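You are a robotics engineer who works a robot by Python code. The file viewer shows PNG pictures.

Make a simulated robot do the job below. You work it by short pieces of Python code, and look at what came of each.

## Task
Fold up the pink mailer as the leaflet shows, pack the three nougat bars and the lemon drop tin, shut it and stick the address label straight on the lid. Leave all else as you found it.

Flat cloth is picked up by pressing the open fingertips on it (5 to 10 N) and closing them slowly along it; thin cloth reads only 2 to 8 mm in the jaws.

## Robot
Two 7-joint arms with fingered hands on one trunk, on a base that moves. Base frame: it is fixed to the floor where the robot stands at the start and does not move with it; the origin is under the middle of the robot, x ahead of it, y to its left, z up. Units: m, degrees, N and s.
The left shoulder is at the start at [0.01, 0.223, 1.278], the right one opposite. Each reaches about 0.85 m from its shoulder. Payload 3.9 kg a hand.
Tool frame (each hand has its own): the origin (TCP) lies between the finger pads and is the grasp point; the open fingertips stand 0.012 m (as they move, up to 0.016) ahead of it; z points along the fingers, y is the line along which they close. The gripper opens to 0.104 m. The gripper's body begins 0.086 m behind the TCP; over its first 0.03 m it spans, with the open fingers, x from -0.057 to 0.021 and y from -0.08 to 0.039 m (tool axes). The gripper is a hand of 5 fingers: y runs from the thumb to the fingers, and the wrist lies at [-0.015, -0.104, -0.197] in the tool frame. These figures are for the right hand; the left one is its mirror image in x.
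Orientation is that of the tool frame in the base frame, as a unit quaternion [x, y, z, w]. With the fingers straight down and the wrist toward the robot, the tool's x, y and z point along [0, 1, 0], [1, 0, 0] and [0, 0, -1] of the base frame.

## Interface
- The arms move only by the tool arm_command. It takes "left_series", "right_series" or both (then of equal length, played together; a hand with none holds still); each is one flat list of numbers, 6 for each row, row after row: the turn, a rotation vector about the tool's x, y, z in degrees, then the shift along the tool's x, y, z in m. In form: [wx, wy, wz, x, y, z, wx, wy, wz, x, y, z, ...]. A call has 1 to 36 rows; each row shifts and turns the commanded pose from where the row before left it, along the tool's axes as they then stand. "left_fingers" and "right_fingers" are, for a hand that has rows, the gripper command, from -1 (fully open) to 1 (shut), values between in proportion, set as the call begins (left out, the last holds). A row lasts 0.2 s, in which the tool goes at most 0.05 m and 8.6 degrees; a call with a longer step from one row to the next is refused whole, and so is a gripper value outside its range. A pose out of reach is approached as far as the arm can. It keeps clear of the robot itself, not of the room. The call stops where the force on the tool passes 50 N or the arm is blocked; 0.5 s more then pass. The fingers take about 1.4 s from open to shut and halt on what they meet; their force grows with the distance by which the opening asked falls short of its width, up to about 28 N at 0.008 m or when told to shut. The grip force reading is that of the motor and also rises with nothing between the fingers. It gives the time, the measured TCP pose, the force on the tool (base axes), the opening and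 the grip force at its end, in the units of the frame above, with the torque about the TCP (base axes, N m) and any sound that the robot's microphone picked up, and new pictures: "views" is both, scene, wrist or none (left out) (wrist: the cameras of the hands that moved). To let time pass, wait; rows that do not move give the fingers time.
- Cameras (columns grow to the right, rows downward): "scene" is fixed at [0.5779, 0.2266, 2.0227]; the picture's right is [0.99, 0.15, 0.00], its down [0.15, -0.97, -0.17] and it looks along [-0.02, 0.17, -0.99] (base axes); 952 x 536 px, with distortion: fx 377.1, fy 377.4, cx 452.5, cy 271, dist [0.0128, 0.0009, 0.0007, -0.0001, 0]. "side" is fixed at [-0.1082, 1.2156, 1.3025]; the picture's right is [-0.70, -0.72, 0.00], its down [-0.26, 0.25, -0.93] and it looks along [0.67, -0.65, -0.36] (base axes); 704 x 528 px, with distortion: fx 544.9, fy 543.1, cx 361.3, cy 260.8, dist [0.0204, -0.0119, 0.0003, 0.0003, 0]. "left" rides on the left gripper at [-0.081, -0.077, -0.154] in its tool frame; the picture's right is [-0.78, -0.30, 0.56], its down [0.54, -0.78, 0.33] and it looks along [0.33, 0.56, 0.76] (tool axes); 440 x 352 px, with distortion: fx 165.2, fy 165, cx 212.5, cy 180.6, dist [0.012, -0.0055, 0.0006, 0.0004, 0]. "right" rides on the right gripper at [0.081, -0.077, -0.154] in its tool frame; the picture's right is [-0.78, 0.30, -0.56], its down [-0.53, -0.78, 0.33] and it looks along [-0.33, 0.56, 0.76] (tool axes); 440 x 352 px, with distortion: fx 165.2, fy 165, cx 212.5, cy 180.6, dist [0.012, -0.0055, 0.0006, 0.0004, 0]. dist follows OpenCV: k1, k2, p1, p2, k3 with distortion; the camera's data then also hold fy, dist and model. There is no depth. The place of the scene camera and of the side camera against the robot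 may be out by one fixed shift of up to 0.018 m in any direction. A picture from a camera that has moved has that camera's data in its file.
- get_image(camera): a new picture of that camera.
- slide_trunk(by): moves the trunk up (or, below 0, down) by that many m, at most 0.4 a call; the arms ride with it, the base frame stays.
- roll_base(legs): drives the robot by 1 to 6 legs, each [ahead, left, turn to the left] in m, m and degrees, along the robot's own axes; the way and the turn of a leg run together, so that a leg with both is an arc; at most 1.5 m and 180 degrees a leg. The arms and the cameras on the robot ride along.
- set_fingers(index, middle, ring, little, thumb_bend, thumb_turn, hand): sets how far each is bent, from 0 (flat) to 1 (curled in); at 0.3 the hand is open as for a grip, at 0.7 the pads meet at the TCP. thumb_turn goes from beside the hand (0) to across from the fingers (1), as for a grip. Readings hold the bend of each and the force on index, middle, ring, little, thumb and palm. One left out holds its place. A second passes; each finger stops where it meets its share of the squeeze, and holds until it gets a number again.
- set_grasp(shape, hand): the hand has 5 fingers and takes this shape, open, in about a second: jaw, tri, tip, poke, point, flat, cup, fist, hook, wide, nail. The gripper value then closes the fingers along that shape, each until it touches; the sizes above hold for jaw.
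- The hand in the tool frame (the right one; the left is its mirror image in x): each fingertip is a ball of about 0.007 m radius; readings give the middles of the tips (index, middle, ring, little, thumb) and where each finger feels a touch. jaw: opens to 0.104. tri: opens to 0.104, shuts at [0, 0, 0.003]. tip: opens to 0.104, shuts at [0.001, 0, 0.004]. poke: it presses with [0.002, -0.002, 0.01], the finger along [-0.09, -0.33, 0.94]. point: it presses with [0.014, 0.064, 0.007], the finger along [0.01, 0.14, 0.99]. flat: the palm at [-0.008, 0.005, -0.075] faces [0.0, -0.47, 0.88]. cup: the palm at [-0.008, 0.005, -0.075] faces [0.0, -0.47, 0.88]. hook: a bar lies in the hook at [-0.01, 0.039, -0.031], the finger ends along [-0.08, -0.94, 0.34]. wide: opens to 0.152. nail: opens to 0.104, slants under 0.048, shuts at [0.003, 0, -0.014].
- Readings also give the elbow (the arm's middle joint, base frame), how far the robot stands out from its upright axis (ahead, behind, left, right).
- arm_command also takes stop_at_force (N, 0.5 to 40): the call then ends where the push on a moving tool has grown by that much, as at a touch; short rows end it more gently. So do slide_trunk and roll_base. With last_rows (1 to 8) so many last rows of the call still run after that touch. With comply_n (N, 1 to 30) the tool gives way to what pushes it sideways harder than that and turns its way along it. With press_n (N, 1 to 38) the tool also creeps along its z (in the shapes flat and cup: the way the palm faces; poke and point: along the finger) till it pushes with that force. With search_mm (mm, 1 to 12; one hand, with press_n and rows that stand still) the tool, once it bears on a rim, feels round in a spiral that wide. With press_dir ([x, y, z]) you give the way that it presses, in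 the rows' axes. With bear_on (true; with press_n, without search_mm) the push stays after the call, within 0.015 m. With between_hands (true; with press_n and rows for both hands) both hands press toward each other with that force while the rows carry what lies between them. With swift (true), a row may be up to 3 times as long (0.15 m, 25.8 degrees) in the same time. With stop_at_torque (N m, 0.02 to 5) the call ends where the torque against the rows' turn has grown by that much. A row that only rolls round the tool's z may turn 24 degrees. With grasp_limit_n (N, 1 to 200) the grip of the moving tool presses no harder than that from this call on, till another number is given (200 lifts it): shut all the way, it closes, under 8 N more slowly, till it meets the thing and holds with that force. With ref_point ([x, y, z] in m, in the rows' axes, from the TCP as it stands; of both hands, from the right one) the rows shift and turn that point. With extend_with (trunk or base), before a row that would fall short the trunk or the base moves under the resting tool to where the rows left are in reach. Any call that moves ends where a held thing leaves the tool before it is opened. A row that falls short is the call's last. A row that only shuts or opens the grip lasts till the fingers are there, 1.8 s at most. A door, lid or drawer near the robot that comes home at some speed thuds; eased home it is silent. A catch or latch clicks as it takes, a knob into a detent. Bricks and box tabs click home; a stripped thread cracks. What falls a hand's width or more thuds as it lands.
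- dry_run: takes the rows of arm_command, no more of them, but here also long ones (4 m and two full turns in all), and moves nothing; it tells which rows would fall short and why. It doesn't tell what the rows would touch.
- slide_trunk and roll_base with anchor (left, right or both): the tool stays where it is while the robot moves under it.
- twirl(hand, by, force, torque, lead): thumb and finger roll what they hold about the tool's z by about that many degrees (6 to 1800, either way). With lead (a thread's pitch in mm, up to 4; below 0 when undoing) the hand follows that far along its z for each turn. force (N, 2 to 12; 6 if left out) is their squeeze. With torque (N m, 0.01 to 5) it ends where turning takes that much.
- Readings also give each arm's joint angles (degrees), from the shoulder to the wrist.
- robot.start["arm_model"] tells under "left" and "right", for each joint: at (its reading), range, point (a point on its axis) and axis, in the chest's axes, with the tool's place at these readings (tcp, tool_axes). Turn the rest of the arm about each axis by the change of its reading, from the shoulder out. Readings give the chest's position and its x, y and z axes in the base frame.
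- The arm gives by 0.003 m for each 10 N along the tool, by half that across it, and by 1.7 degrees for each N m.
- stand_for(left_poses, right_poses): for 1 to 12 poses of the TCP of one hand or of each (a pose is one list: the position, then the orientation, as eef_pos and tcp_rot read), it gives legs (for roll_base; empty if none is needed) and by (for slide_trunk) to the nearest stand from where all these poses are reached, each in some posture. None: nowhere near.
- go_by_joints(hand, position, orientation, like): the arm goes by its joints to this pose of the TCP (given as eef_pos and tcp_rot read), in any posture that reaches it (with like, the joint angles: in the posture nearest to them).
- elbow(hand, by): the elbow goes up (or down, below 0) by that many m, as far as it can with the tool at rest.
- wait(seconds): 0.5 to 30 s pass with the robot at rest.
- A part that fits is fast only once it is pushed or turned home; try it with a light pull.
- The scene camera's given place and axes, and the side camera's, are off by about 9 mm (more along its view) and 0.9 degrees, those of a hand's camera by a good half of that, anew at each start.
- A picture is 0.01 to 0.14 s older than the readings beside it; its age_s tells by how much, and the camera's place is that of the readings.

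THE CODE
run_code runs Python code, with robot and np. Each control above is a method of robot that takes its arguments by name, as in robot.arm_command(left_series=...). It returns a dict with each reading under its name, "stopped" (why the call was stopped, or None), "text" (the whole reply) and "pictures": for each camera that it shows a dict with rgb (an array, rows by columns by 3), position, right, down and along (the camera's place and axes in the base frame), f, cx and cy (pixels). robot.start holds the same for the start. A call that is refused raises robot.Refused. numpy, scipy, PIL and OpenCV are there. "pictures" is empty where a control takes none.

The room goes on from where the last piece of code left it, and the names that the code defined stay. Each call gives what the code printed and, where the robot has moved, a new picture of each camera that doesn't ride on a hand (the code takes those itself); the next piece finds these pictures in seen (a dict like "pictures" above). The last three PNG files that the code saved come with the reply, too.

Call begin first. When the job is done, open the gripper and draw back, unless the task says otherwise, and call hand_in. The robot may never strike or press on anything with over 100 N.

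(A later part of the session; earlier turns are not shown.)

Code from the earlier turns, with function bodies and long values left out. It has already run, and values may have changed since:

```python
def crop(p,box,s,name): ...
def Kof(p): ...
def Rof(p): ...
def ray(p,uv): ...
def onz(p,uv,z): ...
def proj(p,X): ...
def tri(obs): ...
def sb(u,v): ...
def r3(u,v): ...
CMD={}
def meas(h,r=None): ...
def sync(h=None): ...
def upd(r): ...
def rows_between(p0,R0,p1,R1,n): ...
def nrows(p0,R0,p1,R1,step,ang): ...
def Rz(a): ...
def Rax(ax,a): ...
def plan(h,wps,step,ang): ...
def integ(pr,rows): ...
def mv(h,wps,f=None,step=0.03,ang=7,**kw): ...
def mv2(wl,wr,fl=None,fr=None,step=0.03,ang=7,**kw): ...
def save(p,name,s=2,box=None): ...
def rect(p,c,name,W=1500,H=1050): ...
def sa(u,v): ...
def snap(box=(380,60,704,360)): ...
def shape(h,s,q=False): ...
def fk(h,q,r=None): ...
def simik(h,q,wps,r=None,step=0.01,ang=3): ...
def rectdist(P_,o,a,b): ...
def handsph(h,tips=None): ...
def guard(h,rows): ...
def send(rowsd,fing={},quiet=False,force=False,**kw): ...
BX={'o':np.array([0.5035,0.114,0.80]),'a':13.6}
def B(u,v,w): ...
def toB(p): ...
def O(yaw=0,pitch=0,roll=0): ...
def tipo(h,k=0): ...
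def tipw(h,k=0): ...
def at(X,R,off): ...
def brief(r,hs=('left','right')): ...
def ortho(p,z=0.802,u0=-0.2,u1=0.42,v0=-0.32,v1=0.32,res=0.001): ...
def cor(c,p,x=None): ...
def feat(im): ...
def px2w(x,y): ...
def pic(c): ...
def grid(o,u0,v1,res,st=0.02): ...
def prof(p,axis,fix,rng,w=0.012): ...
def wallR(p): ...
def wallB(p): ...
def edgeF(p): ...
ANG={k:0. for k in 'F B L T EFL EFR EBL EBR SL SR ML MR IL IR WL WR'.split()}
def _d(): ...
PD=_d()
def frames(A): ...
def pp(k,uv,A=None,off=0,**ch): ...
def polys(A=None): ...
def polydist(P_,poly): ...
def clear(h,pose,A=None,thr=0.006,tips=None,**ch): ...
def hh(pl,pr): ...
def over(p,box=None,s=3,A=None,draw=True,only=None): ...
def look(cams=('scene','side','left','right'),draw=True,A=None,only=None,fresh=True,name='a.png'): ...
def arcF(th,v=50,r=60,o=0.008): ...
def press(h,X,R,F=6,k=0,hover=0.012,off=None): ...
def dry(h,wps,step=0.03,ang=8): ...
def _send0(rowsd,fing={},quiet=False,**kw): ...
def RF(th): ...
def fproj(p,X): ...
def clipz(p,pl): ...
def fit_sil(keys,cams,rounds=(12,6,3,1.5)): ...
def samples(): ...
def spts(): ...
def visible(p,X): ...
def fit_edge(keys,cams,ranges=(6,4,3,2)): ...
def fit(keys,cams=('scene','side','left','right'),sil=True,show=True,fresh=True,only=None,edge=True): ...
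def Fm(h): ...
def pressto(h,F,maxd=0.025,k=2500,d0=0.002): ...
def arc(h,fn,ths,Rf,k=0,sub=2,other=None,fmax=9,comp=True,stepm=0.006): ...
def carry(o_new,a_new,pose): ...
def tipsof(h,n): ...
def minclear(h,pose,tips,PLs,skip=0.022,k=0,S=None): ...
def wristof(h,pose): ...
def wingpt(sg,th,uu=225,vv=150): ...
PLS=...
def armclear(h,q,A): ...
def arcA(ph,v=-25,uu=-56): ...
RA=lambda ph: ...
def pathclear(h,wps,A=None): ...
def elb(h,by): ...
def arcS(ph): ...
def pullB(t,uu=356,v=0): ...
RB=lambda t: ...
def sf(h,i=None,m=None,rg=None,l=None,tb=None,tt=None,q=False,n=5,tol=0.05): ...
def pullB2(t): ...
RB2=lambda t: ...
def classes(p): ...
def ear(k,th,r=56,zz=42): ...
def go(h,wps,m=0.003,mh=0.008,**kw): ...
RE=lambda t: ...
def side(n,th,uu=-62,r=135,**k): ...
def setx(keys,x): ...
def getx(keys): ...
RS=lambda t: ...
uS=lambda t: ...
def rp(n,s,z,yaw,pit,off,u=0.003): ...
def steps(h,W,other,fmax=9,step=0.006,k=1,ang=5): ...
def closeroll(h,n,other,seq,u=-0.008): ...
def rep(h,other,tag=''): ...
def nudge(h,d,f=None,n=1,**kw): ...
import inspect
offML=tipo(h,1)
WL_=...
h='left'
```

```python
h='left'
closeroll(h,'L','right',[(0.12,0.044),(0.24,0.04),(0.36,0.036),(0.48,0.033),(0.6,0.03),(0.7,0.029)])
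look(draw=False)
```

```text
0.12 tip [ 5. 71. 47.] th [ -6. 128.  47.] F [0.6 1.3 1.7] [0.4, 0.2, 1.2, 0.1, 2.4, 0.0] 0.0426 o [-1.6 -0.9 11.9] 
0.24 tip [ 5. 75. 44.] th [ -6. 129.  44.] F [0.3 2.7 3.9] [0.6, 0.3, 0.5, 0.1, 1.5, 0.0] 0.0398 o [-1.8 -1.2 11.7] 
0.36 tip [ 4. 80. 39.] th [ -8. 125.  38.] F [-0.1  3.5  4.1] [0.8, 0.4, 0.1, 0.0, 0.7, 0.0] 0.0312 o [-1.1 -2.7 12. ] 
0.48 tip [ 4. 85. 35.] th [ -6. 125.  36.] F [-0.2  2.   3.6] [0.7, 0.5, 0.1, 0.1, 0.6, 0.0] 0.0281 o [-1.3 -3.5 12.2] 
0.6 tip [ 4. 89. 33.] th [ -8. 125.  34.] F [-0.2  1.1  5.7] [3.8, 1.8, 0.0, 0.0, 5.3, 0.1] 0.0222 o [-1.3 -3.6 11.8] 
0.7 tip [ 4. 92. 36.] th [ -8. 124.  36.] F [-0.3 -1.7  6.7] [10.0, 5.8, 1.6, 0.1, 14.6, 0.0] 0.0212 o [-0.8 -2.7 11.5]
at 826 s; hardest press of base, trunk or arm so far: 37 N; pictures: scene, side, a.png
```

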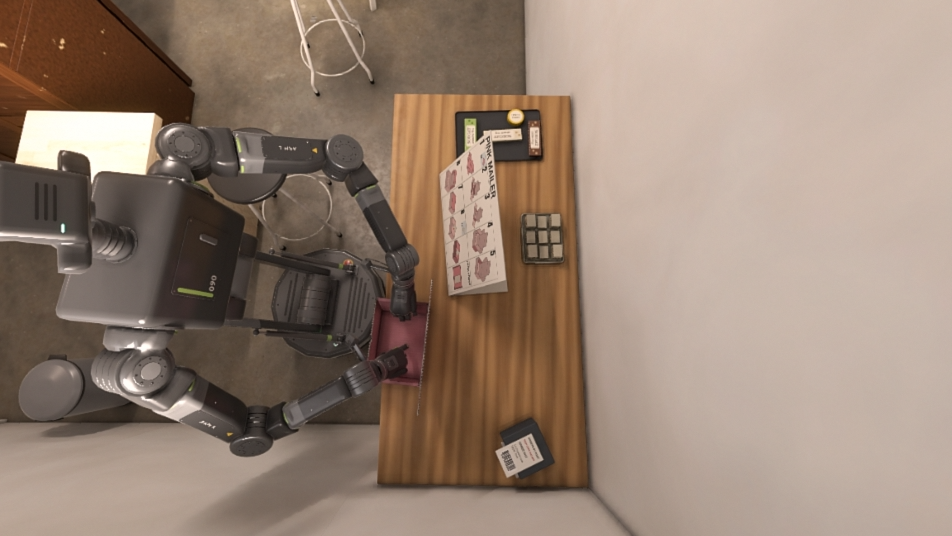

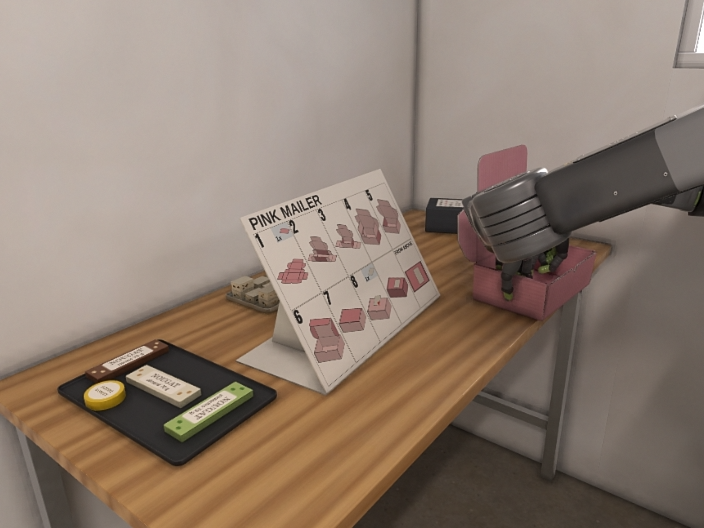

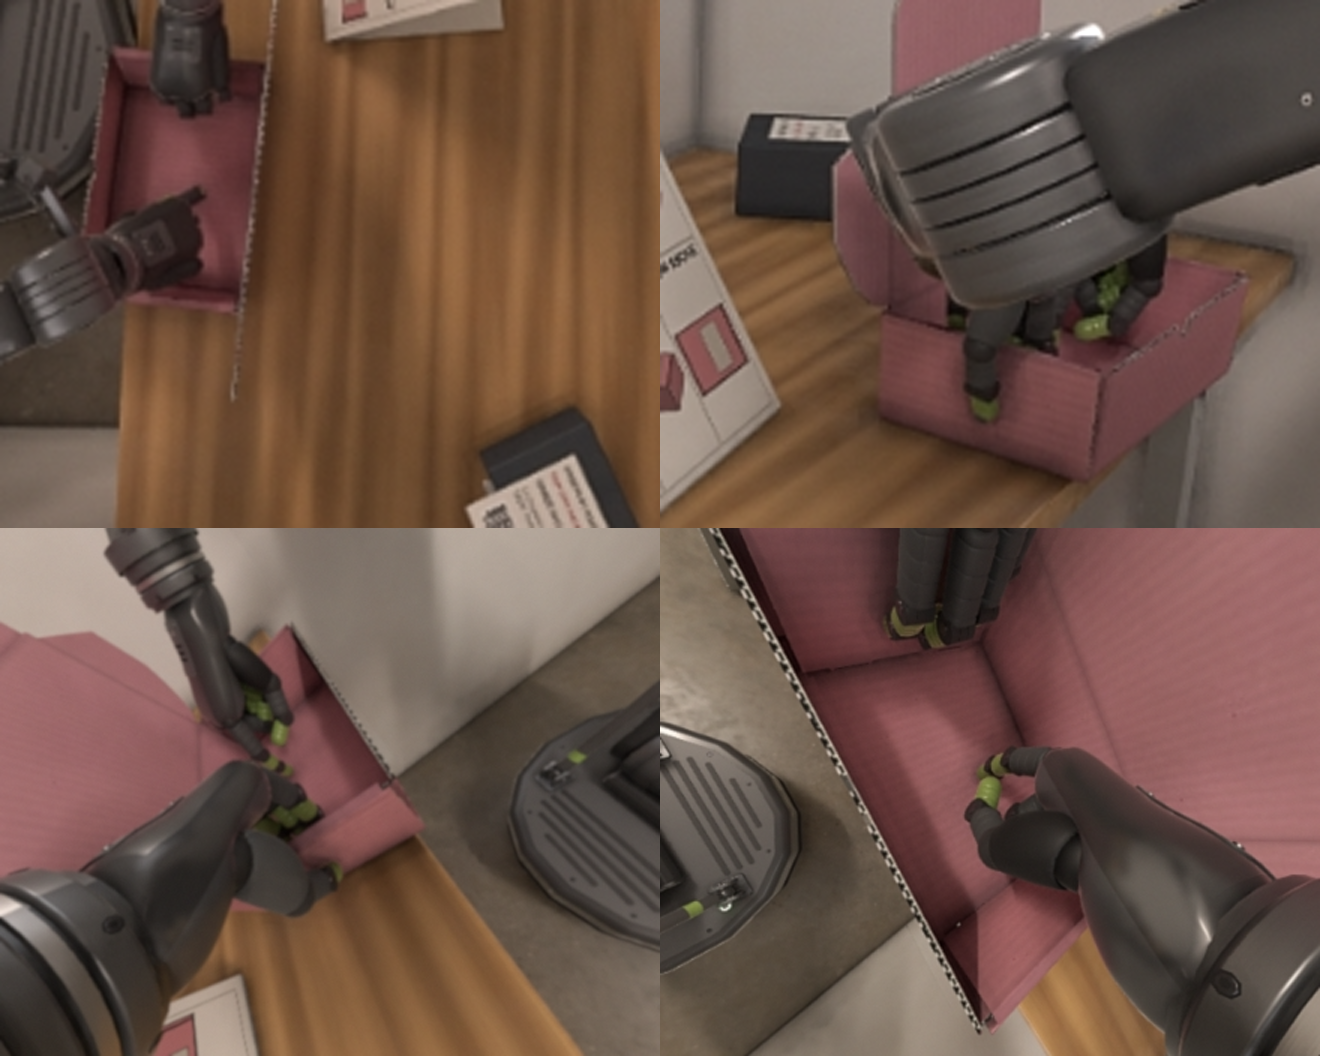

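```python
h='left'
nudge(h,[0,0.001,0.003]);rep(h,'right','up')
for g,d in ((0.78,[0,0.0015,0.001]),(0.86,[0,0.0015,0.0]),(0.94,[0,0.0015,0]),(1.0,[0,0.001,0])):
    nudge(h,d,f=g,n=2);ex=rep(h,'right',str(g))
    if ex or np.linalg.norm(Fm(h))>12: break
look(draw=False)
```

```text
up tip [ 5. 95. 35.] th [ -7. 127.  35.] F [ 1.3 -2.8  1.3] [10.1, 5.7, 2.0, 0.1, 14.7, 0.0] 0.021 o [-1.3 -2.3 12.1] 
0.78 tip [ 4. 98. 35.] th [ -7. 126.  36.] F [ 1.1 -2.3 -0.1] [8.5, 5.2, 1.9, 0.0, 12.5, 0.0] 0.0163 o [-1.7 -1.2 11.8] 
0.86 tip [  3. 105.  35.] th [ -8. 124.  35.] F [ 0.  -0.9 -0.2] [4.8, 2.6, 0.5, 0.8, 7.3, 0.1] 0.0097 o [-1.2 -2.  11.6] ['heard: click, click']
at 830 s; hardest press of base, trunk or arm so far: 37 N; pictures: scene, side, a.png
```

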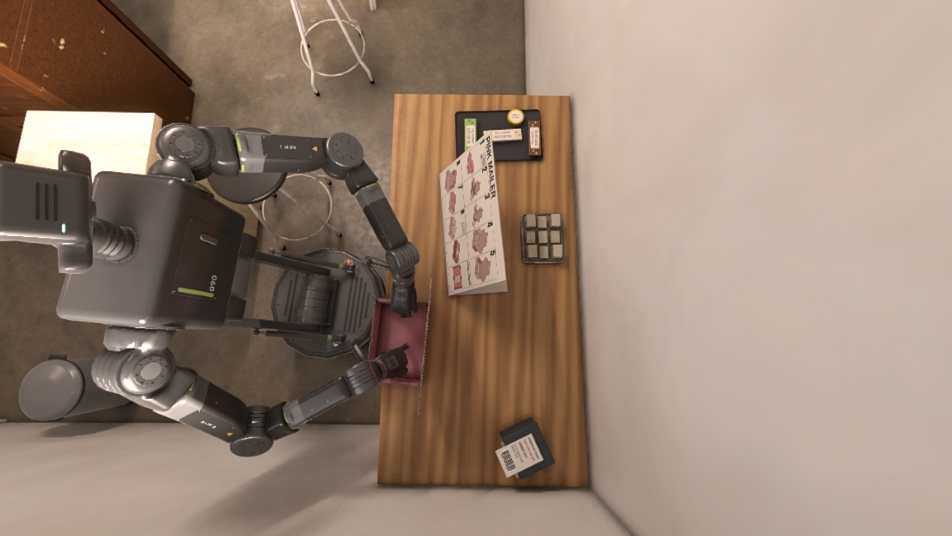

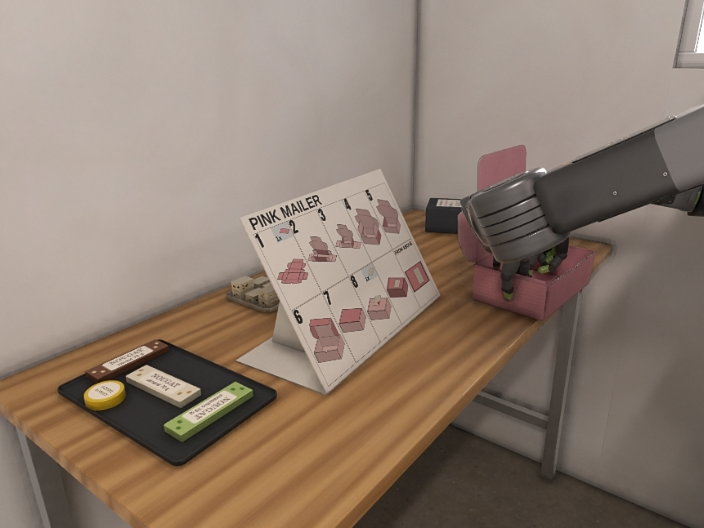

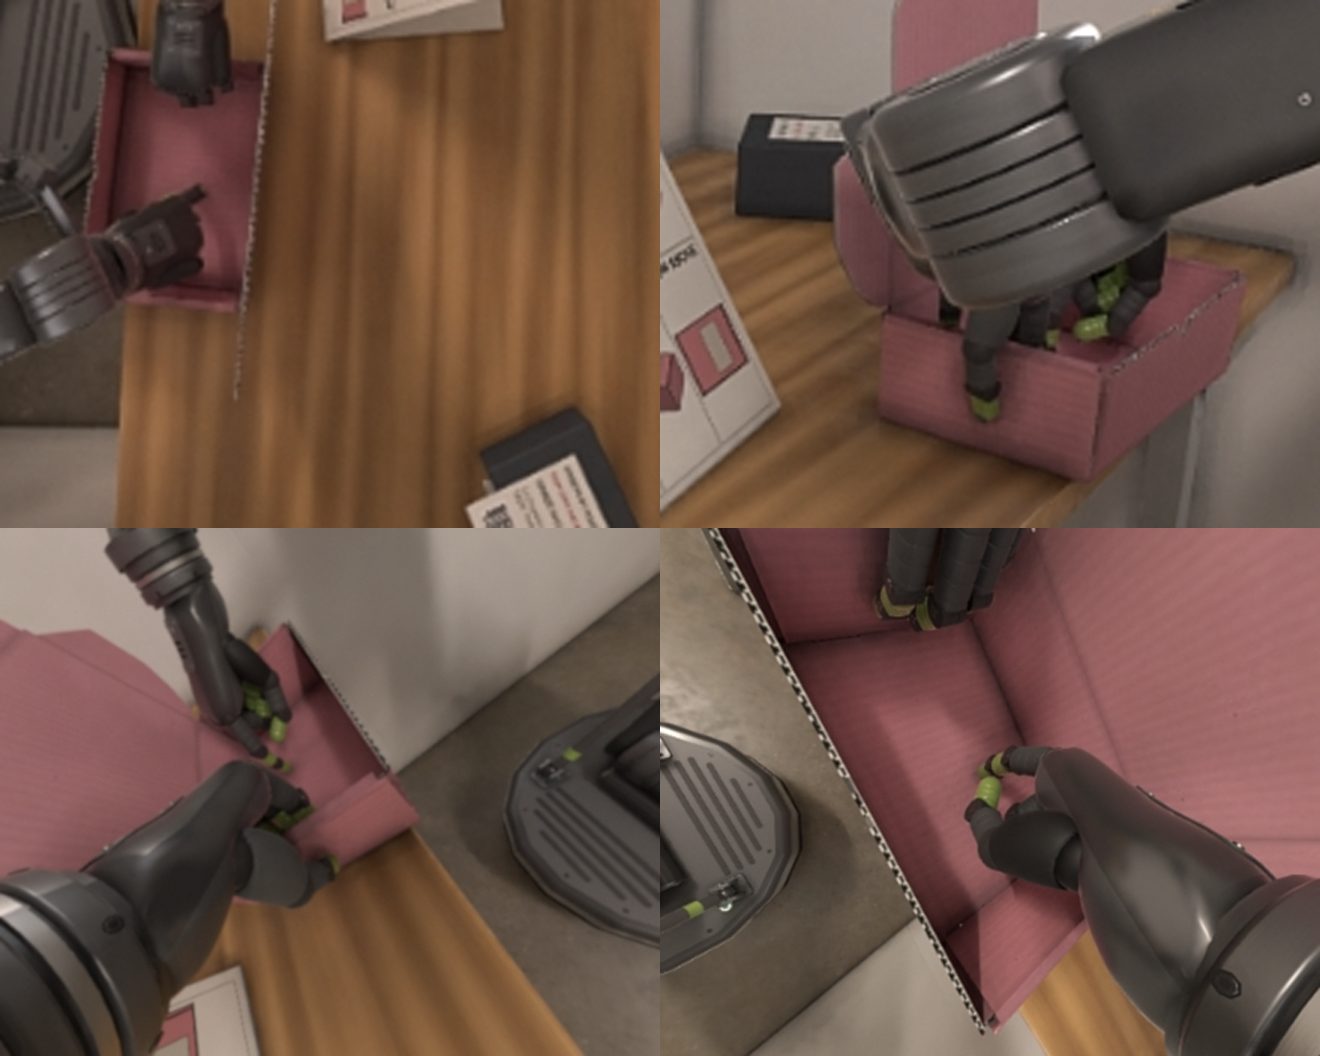

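```python
h='left'
nudge(h,[0,0,0],f=0.55,n=3);rep(h,'right','open')
p,R=CMD[h]
r=mv(h,[(p+[0,0,0.03],R),(None,None,2)],f=0.45,step=0.01,quiet=True);rep(h,'right')
r=mv(h,[(p+[0,0,0.10],R),(None,None,2)],step=0.02,quiet=True);rep(h,'right')
ANG.update(SL=90,ML=90,IL=90,EFL=90,EFR=90,EBL=90,EBR=90,F=88,B=88,L=0)
fit('x y a F B L T WL WR',sil=False)
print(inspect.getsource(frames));print(PLS if 'PLS' in globals() else '')
```

```text
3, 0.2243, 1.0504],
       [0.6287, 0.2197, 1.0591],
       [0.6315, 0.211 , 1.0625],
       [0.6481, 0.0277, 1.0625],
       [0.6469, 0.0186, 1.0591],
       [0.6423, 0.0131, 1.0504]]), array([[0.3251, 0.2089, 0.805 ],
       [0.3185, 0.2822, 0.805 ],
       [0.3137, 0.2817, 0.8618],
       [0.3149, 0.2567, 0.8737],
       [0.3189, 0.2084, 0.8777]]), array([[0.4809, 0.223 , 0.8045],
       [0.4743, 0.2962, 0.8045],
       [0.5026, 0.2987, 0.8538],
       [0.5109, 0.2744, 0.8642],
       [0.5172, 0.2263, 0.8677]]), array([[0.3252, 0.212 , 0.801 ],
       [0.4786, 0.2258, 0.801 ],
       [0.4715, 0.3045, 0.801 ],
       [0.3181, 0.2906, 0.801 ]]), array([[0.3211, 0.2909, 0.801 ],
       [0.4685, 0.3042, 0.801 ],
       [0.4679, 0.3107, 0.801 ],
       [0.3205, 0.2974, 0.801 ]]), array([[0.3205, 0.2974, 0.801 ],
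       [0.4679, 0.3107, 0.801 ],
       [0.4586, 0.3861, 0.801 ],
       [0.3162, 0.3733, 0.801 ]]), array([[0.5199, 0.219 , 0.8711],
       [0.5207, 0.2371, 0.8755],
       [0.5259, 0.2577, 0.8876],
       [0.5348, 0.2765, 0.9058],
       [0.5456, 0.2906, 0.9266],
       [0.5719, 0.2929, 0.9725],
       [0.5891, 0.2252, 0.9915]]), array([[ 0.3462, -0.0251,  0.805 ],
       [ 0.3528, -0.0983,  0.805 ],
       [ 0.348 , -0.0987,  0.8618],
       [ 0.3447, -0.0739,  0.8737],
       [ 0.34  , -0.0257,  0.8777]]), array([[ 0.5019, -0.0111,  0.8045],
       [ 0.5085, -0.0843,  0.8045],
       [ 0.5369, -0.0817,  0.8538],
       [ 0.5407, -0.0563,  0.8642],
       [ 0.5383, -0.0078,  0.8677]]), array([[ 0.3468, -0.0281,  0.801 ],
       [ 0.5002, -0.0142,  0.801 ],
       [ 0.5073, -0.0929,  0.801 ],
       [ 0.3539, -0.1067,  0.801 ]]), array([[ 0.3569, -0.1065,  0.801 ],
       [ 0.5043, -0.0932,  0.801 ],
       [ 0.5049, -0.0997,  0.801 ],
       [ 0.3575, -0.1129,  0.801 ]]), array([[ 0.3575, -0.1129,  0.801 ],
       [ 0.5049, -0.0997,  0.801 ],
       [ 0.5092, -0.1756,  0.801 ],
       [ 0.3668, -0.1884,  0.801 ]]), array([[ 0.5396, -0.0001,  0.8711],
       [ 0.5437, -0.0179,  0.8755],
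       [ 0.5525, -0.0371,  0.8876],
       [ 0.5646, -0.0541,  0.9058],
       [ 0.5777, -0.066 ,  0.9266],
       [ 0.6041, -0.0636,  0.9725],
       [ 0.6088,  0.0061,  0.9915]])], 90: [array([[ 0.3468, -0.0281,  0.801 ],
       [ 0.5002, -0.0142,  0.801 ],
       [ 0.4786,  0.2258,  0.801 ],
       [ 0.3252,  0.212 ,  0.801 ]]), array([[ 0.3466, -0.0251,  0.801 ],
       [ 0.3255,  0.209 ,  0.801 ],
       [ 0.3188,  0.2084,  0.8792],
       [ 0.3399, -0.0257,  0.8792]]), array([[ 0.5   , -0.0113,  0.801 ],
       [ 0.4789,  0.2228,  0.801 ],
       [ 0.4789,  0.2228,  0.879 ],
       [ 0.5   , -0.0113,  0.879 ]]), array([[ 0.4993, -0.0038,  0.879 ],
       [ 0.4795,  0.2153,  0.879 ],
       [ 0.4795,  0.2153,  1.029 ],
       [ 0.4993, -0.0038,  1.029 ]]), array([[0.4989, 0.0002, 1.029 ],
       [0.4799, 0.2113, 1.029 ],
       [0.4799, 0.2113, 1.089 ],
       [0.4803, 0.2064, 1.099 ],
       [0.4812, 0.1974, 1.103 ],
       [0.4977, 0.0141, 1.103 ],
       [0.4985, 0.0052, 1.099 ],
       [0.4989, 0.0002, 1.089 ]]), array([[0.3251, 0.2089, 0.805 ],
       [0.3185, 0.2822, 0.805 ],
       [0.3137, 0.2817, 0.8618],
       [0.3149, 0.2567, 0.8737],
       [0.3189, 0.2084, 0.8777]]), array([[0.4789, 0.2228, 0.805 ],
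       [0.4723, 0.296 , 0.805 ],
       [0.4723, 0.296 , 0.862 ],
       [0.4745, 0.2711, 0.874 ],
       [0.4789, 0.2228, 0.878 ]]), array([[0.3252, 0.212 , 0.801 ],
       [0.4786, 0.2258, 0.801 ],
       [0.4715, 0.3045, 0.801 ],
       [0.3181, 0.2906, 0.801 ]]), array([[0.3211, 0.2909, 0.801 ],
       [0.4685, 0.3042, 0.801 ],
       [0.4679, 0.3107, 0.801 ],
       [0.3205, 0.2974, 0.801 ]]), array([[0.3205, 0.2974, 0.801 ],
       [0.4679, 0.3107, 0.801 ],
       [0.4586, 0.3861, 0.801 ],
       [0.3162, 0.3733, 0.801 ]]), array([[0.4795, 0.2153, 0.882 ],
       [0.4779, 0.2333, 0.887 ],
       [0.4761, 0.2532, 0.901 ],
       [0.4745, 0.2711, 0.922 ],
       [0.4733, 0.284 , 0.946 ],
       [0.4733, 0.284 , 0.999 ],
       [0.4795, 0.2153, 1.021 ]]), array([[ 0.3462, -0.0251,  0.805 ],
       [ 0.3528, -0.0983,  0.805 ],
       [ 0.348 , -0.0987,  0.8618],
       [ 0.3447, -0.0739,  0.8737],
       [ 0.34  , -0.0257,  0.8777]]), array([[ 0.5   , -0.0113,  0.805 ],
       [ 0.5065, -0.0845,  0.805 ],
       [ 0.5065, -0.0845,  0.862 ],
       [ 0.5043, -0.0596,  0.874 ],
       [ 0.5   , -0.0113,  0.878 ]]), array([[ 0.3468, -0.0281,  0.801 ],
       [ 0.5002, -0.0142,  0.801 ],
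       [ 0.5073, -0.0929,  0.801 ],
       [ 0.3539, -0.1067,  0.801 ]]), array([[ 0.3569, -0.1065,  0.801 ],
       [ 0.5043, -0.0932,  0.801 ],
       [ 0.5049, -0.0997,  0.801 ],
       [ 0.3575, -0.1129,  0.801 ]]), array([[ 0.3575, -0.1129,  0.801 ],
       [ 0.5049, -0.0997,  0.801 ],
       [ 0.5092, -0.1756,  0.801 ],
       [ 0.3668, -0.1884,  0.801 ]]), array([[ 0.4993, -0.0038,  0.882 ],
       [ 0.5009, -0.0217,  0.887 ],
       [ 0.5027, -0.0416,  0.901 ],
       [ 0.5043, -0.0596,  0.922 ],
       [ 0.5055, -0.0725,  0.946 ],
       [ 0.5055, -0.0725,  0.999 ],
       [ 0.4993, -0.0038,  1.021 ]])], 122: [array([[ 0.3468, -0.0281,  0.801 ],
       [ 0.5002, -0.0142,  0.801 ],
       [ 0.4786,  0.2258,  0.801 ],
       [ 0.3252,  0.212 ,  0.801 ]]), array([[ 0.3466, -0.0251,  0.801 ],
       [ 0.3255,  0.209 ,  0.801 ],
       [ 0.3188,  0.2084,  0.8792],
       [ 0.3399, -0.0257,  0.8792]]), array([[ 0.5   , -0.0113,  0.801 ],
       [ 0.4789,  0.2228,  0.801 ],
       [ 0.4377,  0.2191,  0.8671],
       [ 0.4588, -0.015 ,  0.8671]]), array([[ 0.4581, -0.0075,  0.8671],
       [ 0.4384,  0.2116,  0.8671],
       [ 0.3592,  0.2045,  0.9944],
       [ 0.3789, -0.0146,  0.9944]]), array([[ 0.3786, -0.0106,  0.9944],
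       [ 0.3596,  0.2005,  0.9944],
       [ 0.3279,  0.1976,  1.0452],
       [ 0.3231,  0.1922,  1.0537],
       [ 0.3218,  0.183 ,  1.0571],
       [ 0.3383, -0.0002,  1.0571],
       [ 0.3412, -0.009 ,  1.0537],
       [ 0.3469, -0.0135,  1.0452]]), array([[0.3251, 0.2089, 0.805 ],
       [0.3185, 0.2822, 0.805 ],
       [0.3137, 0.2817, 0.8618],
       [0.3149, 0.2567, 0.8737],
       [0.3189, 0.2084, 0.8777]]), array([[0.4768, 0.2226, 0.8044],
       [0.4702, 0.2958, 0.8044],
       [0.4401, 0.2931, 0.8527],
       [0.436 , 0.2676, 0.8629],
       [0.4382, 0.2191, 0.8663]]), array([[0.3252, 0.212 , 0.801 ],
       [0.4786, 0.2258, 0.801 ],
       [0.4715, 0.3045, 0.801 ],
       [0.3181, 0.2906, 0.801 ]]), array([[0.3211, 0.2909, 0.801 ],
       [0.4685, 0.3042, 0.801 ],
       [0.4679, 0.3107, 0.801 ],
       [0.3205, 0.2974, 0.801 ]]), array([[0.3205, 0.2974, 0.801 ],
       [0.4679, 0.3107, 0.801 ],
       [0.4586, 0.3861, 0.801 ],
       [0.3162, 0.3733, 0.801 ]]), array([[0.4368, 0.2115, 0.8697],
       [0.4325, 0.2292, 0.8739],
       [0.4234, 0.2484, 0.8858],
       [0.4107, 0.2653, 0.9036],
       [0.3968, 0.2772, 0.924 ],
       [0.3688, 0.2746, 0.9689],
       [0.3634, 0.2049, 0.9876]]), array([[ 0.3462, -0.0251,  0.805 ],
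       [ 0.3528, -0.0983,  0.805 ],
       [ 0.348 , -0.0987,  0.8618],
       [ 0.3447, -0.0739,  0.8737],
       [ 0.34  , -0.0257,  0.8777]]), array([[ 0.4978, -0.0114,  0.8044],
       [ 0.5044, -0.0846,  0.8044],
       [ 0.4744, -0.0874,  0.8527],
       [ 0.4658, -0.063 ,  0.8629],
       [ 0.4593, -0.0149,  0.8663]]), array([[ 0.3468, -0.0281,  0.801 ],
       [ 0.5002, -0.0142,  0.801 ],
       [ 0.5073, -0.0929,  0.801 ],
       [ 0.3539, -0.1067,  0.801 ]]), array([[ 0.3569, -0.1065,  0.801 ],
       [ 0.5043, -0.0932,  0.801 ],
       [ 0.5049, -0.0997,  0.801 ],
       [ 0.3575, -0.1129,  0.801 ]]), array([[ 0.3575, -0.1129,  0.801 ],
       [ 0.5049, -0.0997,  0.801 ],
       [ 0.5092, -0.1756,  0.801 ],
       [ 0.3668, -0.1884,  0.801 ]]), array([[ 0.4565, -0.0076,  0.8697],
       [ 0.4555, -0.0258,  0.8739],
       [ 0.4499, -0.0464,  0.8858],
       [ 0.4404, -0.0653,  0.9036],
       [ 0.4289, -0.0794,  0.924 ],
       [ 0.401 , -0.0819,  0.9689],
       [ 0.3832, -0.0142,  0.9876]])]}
at 836 s; hardest press of base, trunk or arm so far: 37 N; pictures: scene, side, a.png
```

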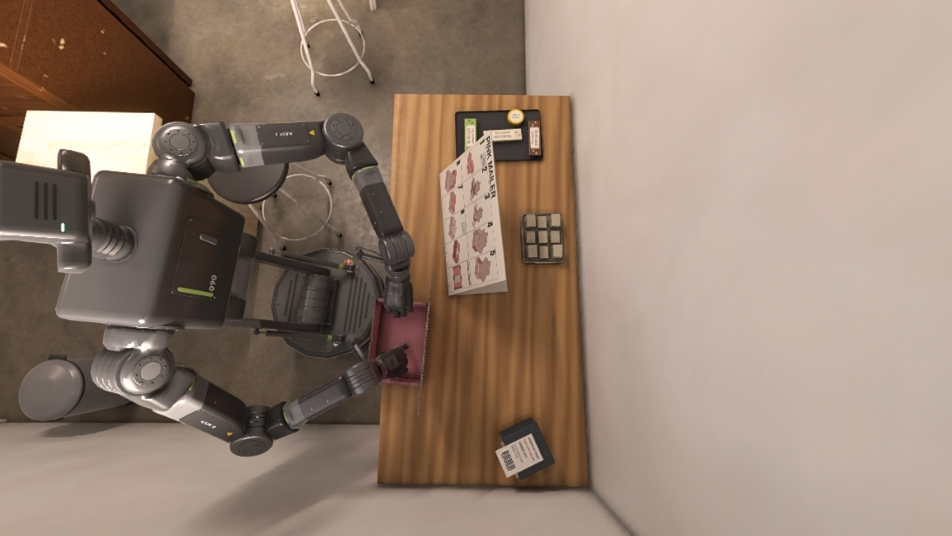

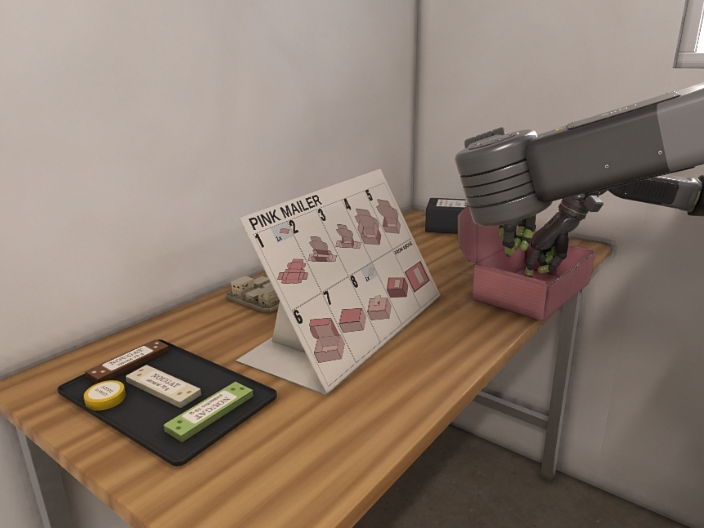

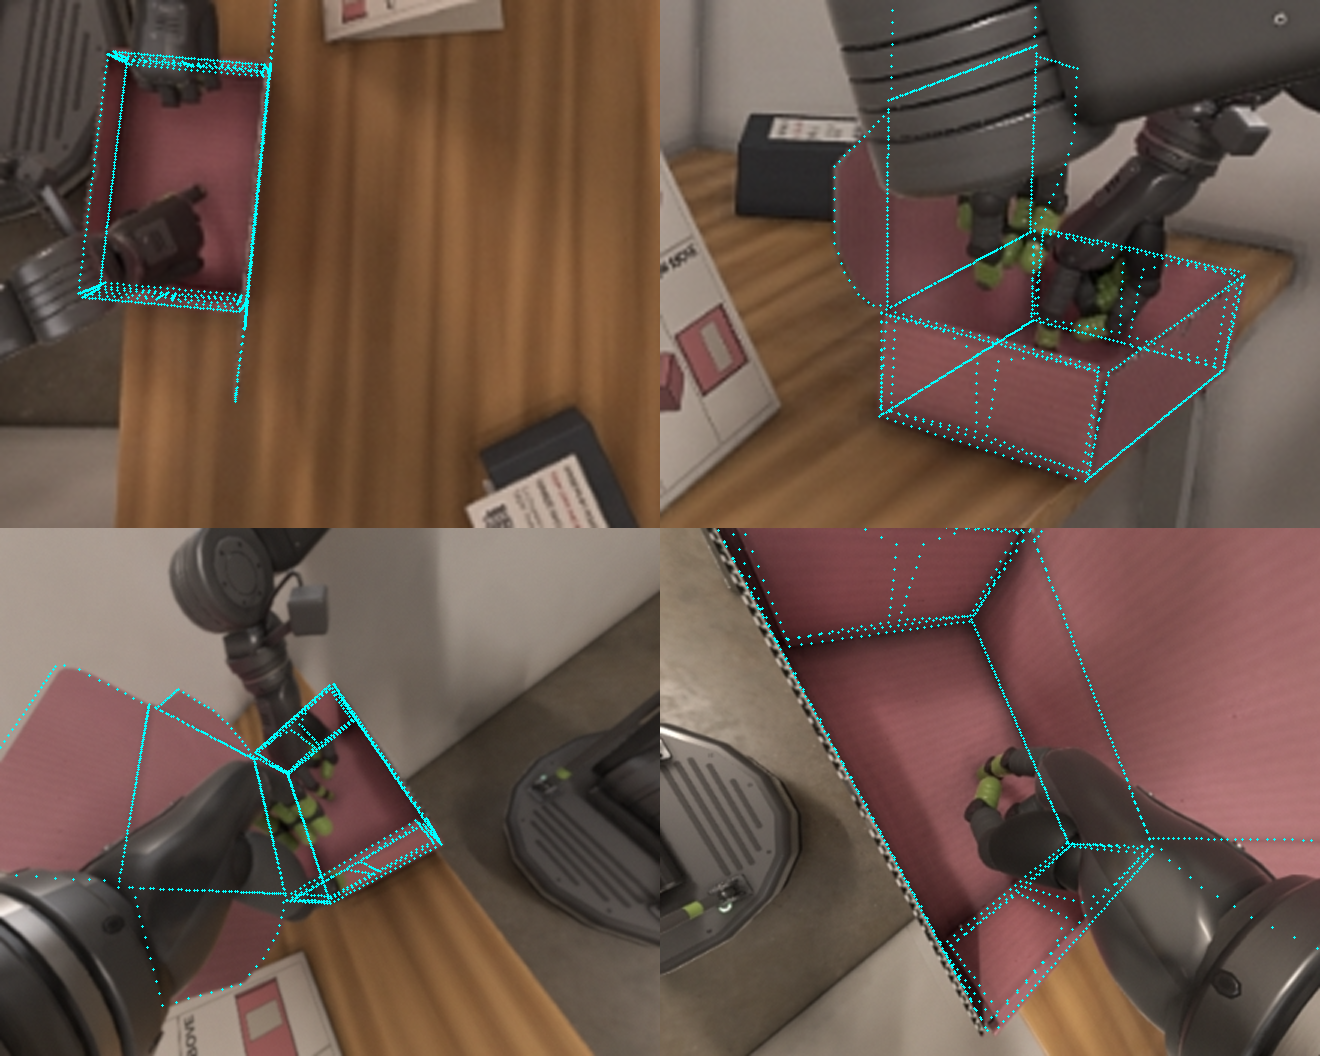

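```python
print(BX,{k:round(float(v),1) for k,v in ANG.items()})
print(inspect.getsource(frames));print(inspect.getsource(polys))
print({k:np.array(v).tolist() for k,v in PD.items()} if isinstance(PD,dict) else type(PD))
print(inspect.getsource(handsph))
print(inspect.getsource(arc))
```

```text
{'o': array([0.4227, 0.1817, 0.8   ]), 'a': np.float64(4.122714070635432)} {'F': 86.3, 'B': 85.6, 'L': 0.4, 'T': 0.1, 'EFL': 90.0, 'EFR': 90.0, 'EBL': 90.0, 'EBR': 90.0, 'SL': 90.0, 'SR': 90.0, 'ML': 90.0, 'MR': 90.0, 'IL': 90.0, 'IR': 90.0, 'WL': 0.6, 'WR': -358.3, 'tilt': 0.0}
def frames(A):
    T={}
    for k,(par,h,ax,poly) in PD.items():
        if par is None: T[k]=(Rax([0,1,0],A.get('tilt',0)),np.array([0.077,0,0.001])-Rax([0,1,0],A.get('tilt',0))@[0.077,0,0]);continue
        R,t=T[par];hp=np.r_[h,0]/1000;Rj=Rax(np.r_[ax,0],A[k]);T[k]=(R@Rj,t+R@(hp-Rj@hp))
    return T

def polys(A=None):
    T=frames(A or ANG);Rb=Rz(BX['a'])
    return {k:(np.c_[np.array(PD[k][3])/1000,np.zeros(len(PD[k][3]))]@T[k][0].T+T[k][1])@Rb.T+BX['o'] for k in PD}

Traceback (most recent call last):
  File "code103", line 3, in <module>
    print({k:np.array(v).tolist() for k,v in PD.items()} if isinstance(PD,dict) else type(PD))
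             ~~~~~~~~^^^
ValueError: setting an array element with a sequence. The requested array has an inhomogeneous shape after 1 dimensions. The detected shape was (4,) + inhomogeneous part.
at 836 s; hardest press of base, trunk or arm so far: 37 N; pictures: none, as the robot has not moved
```

```python
ANG['WR']=1.7
for k in PD: print(k,PD[k])
```

```text
base (None, None, None, [(-77, -120.5), (77, -120.5), (77, 120.5), (-77, 120.5)])
F ('base', (-77, 0), (0, 1), [(-77, -117.5), (-77, 117.5), (-155.5, 117.5), (-155.5, -117.5)])
B ('base', (77, 0), (0, -1), [(77, -117.5), (77, 117.5), (155, 117.5), (155, -117.5)])
L ('B', (155, 0), (0, -1), [(155, -110), (155, 110), (305, 110), (305, -110)])
T ('L', (305, 0), (0, -1), [(305, -106), (305, 106), (365, 106), (375, 101), (379, 92), (379, -92), (375, -101), (365, -106)])
EFL ('F', (0, 117.5), (1, 0), [(-81, 117.5), (-81, 191), (-138, 191), (-150, 166), (-154, 117.5)])
EBL ('B', (0, 117.5), (1, 0), [(81, 117.5), (81, 191), (138, 191), (150, 166), (154, 117.5)])
SL ('base', (0, 120.5), (1, 0), [(-77, 120.5), (77, 120.5), (77, 199.5), (-77, 199.5)])
ML ('SL', (0, 199.5), (1, 0), [(-74, 199.5), (74, 199.5), (74, 206), (-74, 206)])
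IL ('ML', (0, 206), (1, 0), [(-74, 206), (74, 206), (71.5, 282), (-71.5, 282)])
WL ('L', (0, 110), (1, 0), [(158, 110), (163, 128), (177, 148), (198, 166), (222, 179), (275, 179), (297, 110)])
EFR ('F', (0, -117.5), (-1, 0), [(-81, -117.5), (-81, -191), (-138, -191), (-150, -166), (-154, -117.5)])
EBR ('B', (0, -117.5), (-1, 0), [(81, -117.5), (81, -191), (138, -191), (150, -166), (154, -117.5)])
SR ('base', (0, -120.5), (-1, 0), [(-77, -120.5), (77, -120.5), (77, -199.5), (-77, -199.5)])
MR ('SR', (0, -199.5), (-1, 0), [(-74, -199.5), (74, -199.5), (74, -206), (-74, -206)])
IR ('MR', (0, -206), (-1, 0), [(-74, -206), (74, -206), (71.5, -282), (-71.5, -282)])
WR ('L', (0, -110), (-1, 0), [(158, -110), (163, -128), (177, -148), (198, -166), (222, -179), (275, -179), (297, -110)])
at 836 s; hardest press of base, trunk or arm so far: 37 N; pictures: none, as the robot has not moved
```

```python
TIPL=[[-0.0143,0.0626,-0.0002],[0.0097,-0.0065,-0.0571],[0.0244,-0.0098,-0.0642],[0.0371,-0.0103,-0.067],[-0.0177,0.0309,-0.0264]]
offL=np.array(TIPL[0]);offR=offL*[-1,1,1]
def wyaw(th): return np.interp(th,[0,45,90,145],[80,70,55,32])
def wpose(n,th,Lt=None,d=48,r=65,pit=38,gap=0.008):
    sg=1 if n=='L' else -1
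    ch={'W'+n:th}
    if Lt is not None: ch['L']=Lt
    X=pp('W'+n,(155+r,sg*(110+d)),off=-gap,**ch)
    return at(X,O(-sg*wyaw(th),pit),offL if n=='L' else offR)
Ph=at(B(0.012,0.075,0.009),O(32,-18),offR)
print('holder',clear('right',Ph,thr=0.02),clear('right',Ph,thr=0.03,WL=110,L=15))
for th in (0,20,45,70,90,120,145):
    P_=wpose('L',th)
    print(th,toB(P_[0]+P_[1]@offL).round(3),'wr',toB(wristof('left',P_)).round(3),clear('left',P_,thr=0.012,tips=TIPL,WL=th))
print(dry('left',[wpose('L',th) for th in (0,20,45,70,90,120,145)]))
print(dry('right',[(Ph[0]+[0,0,0.01],Ph[1])]))
```

```text
holder {'base:idx': 0, 'table:idx': 2} {'base:idx': 0, 'IL:idx': 28, 'table:idx': 2}
0 [0.095 0.158 0.143] wr [0.08  0.412 0.196] {'WL:idx': -4, 'WL:thumb': 11}
20 [0.079 0.158 0.144] wr [0.044 0.41  0.197] {'WL:idx': 0}
45 [0.059 0.15  0.146] wr [0.    0.397 0.198] {'WL:idx': 0}
70 [0.045 0.134 0.147] wr [-0.049  0.37   0.199] {'WL:idx': 0}
90 [0.04  0.118 0.147] wr [-0.081  0.342  0.199] {'WL:idx': 0}
120 [0.042 0.093 0.147] wr [-0.125  0.285  0.199] {'WL:idx': 0}
145 [0.053 0.075 0.146] wr [-0.145  0.234  0.198] {'WL:idx': 0}
every row is in reach {'armwall': 0.615, 'armleaf': 0.065, 'armtable': 0.151, 'handwall': 0.399, 'handleaf': 0.041} q=[  62.   31. -109.  105.  147.   52.  -72.]
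every row is in reach {'armwall': 0.162, 'armleaf': 0.294, 'armtable': 0.199, 'handwall': 0.306, 'handleaf': 0.143} q=[ 28.  20. -41.  97.  31. -85.   9.]
at 836 s; hardest press of base, trunk or arm so far: 37 N; pictures: scene, side
```

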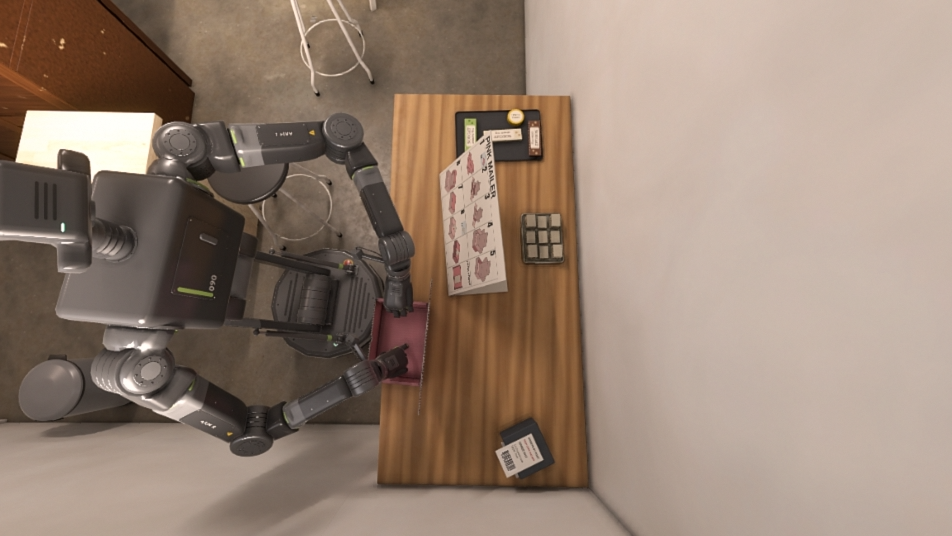

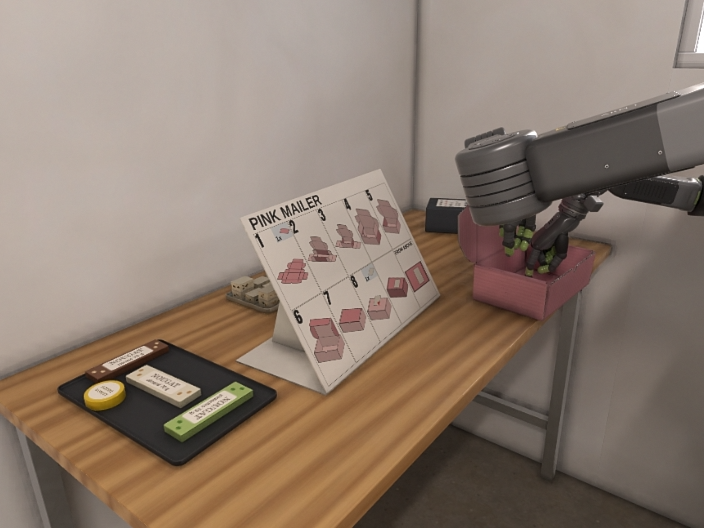

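```python
for pit in (12,20,28):
    print('pit',pit)
    W=[wpose('L',th,pit=pit) for th in (0,20,45,70,90,120,145)]
    for th,P_ in zip((0,20,45,70,90,120,145),W): print(' ',th,clear('left',P_,thr=0.012,tips=TIPL,WL=th))
    for i in (0,2,4,6): print('  ',dry('left',W[:i+1]))
```

```text
pit 12
  0 {'WL:idx': -4, 'WL:thumb': 7}
  20 {'WL:idx': 0, 'WL:thumb': 9}
  45 {'WL:idx': 0}
  70 {'WL:idx': 0}
  90 {'WL:idx': 0}
  120 {'WL:idx': 0}
  145 {'WL:idx': 0}
   every row is in reach {'armwall': 0.621, 'armleaf': 0.116, 'armtable': 0.256, 'handwall': 0.397, 'handleaf': 0.05} q=[ 62.  31. -70.  66. 109. -55. -64.]
   every row is in reach {'armwall': 0.621, 'armleaf': 0.116, 'armtable': 0.256, 'handwall': 0.397, 'handleaf': 0.05} q=[ 61.  41. -76.  88.  96. -40. -38.]
   every row is in reach {'armwall': 0.621, 'armleaf': 0.116, 'armtable': 0.256, 'handwall': 0.397, 'handleaf': 0.05} q=[ 61.  42. -82. 104.  56. -35.  14.]
   every row is in reach {'armwall': 0.586, 'armleaf': 0.116, 'armtable': 0.256, 'handwall': 0.397, 'handleaf': 0.05} q=[ 51.  28. -74. 109.  20. -61.  51.]
pit 20
  0 {'WL:idx': -5, 'WL:thumb': 9}
  20 {'WL:idx': 0, 'WL:thumb': 12}
  45 {'WL:idx': 0}
  70 {'WL:idx': 0}
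  90 {'WL:idx': 0}
  120 {'WL:idx': 0}
  145 {'WL:idx': 0}
   every row is in reach {'armwall': 0.625, 'armleaf': 0.102, 'armtable': 0.226, 'handwall': 0.398, 'handleaf': 0.047} q=[ 57.  31. -64.  63. 116. -54. -74.]
   every row is in reach {'armwall': 0.625, 'armleaf': 0.102, 'armtable': 0.226, 'handwall': 0.398, 'handleaf': 0.047} q=[ 54.  42. -70.  86. 105. -36. -51.]
   every row is in reach {'armwall': 0.625, 'armleaf': 0.102, 'armtable': 0.226, 'handwall': 0.398, 'handleaf': 0.047} q=[ 56.  44. -81. 104.  50. -25.  14.]
   every row is in reach {'armwall': 0.598, 'armleaf': 0.102, 'armtable': 0.226, 'handwall': 0.398, 'handleaf': 0.047} q=[ 37.  28. -65. 110.   8. -55.  45.]
pit 28
  0 {'WL:idx': -4, 'WL:thumb': 10}
  20 {'WL:idx': 0}
  45 {'WL:idx': 0}
  70 {'WL:idx': 0}
  90 {'WL:idx': 0}
  120 {'WL:idx': 0}
  145 {'WL:idx': 0}
   every row is in reach {'armwall': 0.63, 'armleaf': 0.086, 'armtable': 0.194, 'handwall': 0.399, 'handleaf': 0.045} q=[ 52.  29. -59.  59. 123. -56. -84.]
   every row is in reach {'armwall': 0.63, 'armleaf': 0.086, 'armtable': 0.194, 'handwall': 0.399, 'handleaf': 0.045} q=[ 46.  40. -63.  83. 116. -35. -67.]
   every row is in reach {'armwall': 0.63, 'armleaf': 0.086, 'armtable': 0.193, 'handwall': 0.399, 'handleaf': 0.045} q=[ 32.  40. -54. 103.  59. -26. -12.]
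   every row is in reach {'armwall': 0.607, 'armleaf': 0.086, 'armtable': 0.193, 'handwall': 0.399, 'handleaf': 0.045} q=[ 13.  15. -39. 109.   4. -45.  18.]
at 836 s; hardest press of base, trunk or arm so far: 37 N; pictures: scene, side
```

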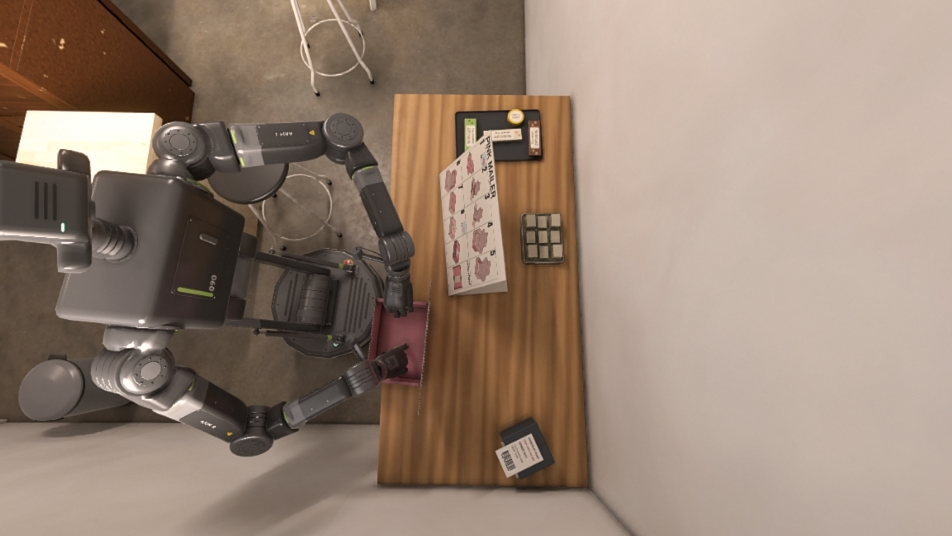

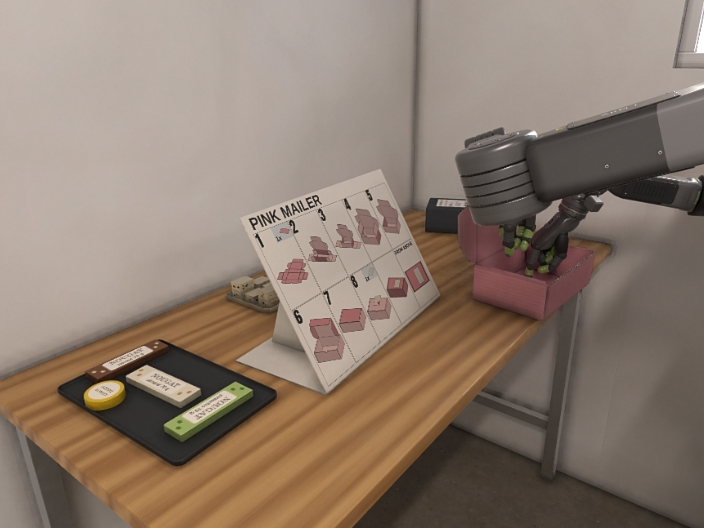

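```python
h='left';p,R=CMD[h]
Rw=O(-80,12)
P1=at(B(-0.01,0.24,0.16),Rw,offL)
r=go(h,[P1],quiet=True)
shape(h,'point')
h='right';p,R=CMD[h]
mv(h,[(p+[0,0,0.02],R,3),(None,None,2)],quiet=True)
shape(h,'point')
Ph=at(B(0.012,0.075,0.016),O(32,-18),offR)
r=go(h,[(Ph[0]+[0,0,0.01],Ph[1]),Ph],step=0.02,quiet=True)
pressto(h,15,k=1600)
fit('x y a F B L WL WR',sil=False,show=False)
h='left'
Pa=wpose('L',0,d=100,pit=12,gap=0.022);Pb=wpose('L',0,pit=12,gap=0.020)
print(pathclear(h,[Pa,Pb]),dry(h,[Pa,Pb]))
```

```text
point [0.28, 1.0, 1.0, 1.0, 0.98, 0.87] [[-0.0144, 0.0631, 0.0003], [0.0101, -0.0067, -0.0558], [0.0248, -0.0102, -0.0624], [0.0366, -0.01, -0.0669], [-0.0184, 0.0311, -0.027]]
point [0.29, 1.0, 1.0, 1.0, 0.98, 0.87] [[0.0136, 0.0616, 0.0001], [-0.0097, -0.0065, -0.0571], [-0.0244, -0.0098, -0.0642], [-0.0371, -0.0103, -0.067], [0.0177, 0.0309, -0.0264]]
t=852.5   R tcpB=[-0.032  0.032  0.027] idxB=[0.0102 0.0749 0.0095] F=[-3.2 -3.5 14.8] ff=[14.6, 0.0, 0.0, 0.0, 0.1, 0.1] q=[ 26  21 -41  96  30 -81   8] elw=0.25
fit (1395, 0.54) [0.4245 0.1833 0.8   ] 4.5 {'F': 84.7, 'B': 87.2, 'L': -1.1, 'T': 0.1, 'EFL': 90.0, 'EFR': 90.0, 'EBL': 90.0, 'EBR': 90.0, 'SL': 90.0, 'SR': 90.0, 'ML': 90.0, 'MR': 90.0, 'IL': 90.0, 'IR': 90.0, 'WL': 1.0, 'WR': 0.7}
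((0.0083, 'WL', 'idx', '22/23'), 0.14) every row is in reach {'armwall': 0.729, 'armleaf': 0.099, 'armtable': 0.255, 'handwall': 0.381, 'handleaf': 0.045} q=[ 63.  29. -70.  62. 111. -56. -66.]
at 853 s; hardest press of base, trunk or arm so far: 37 N; pictures: scene, side
```

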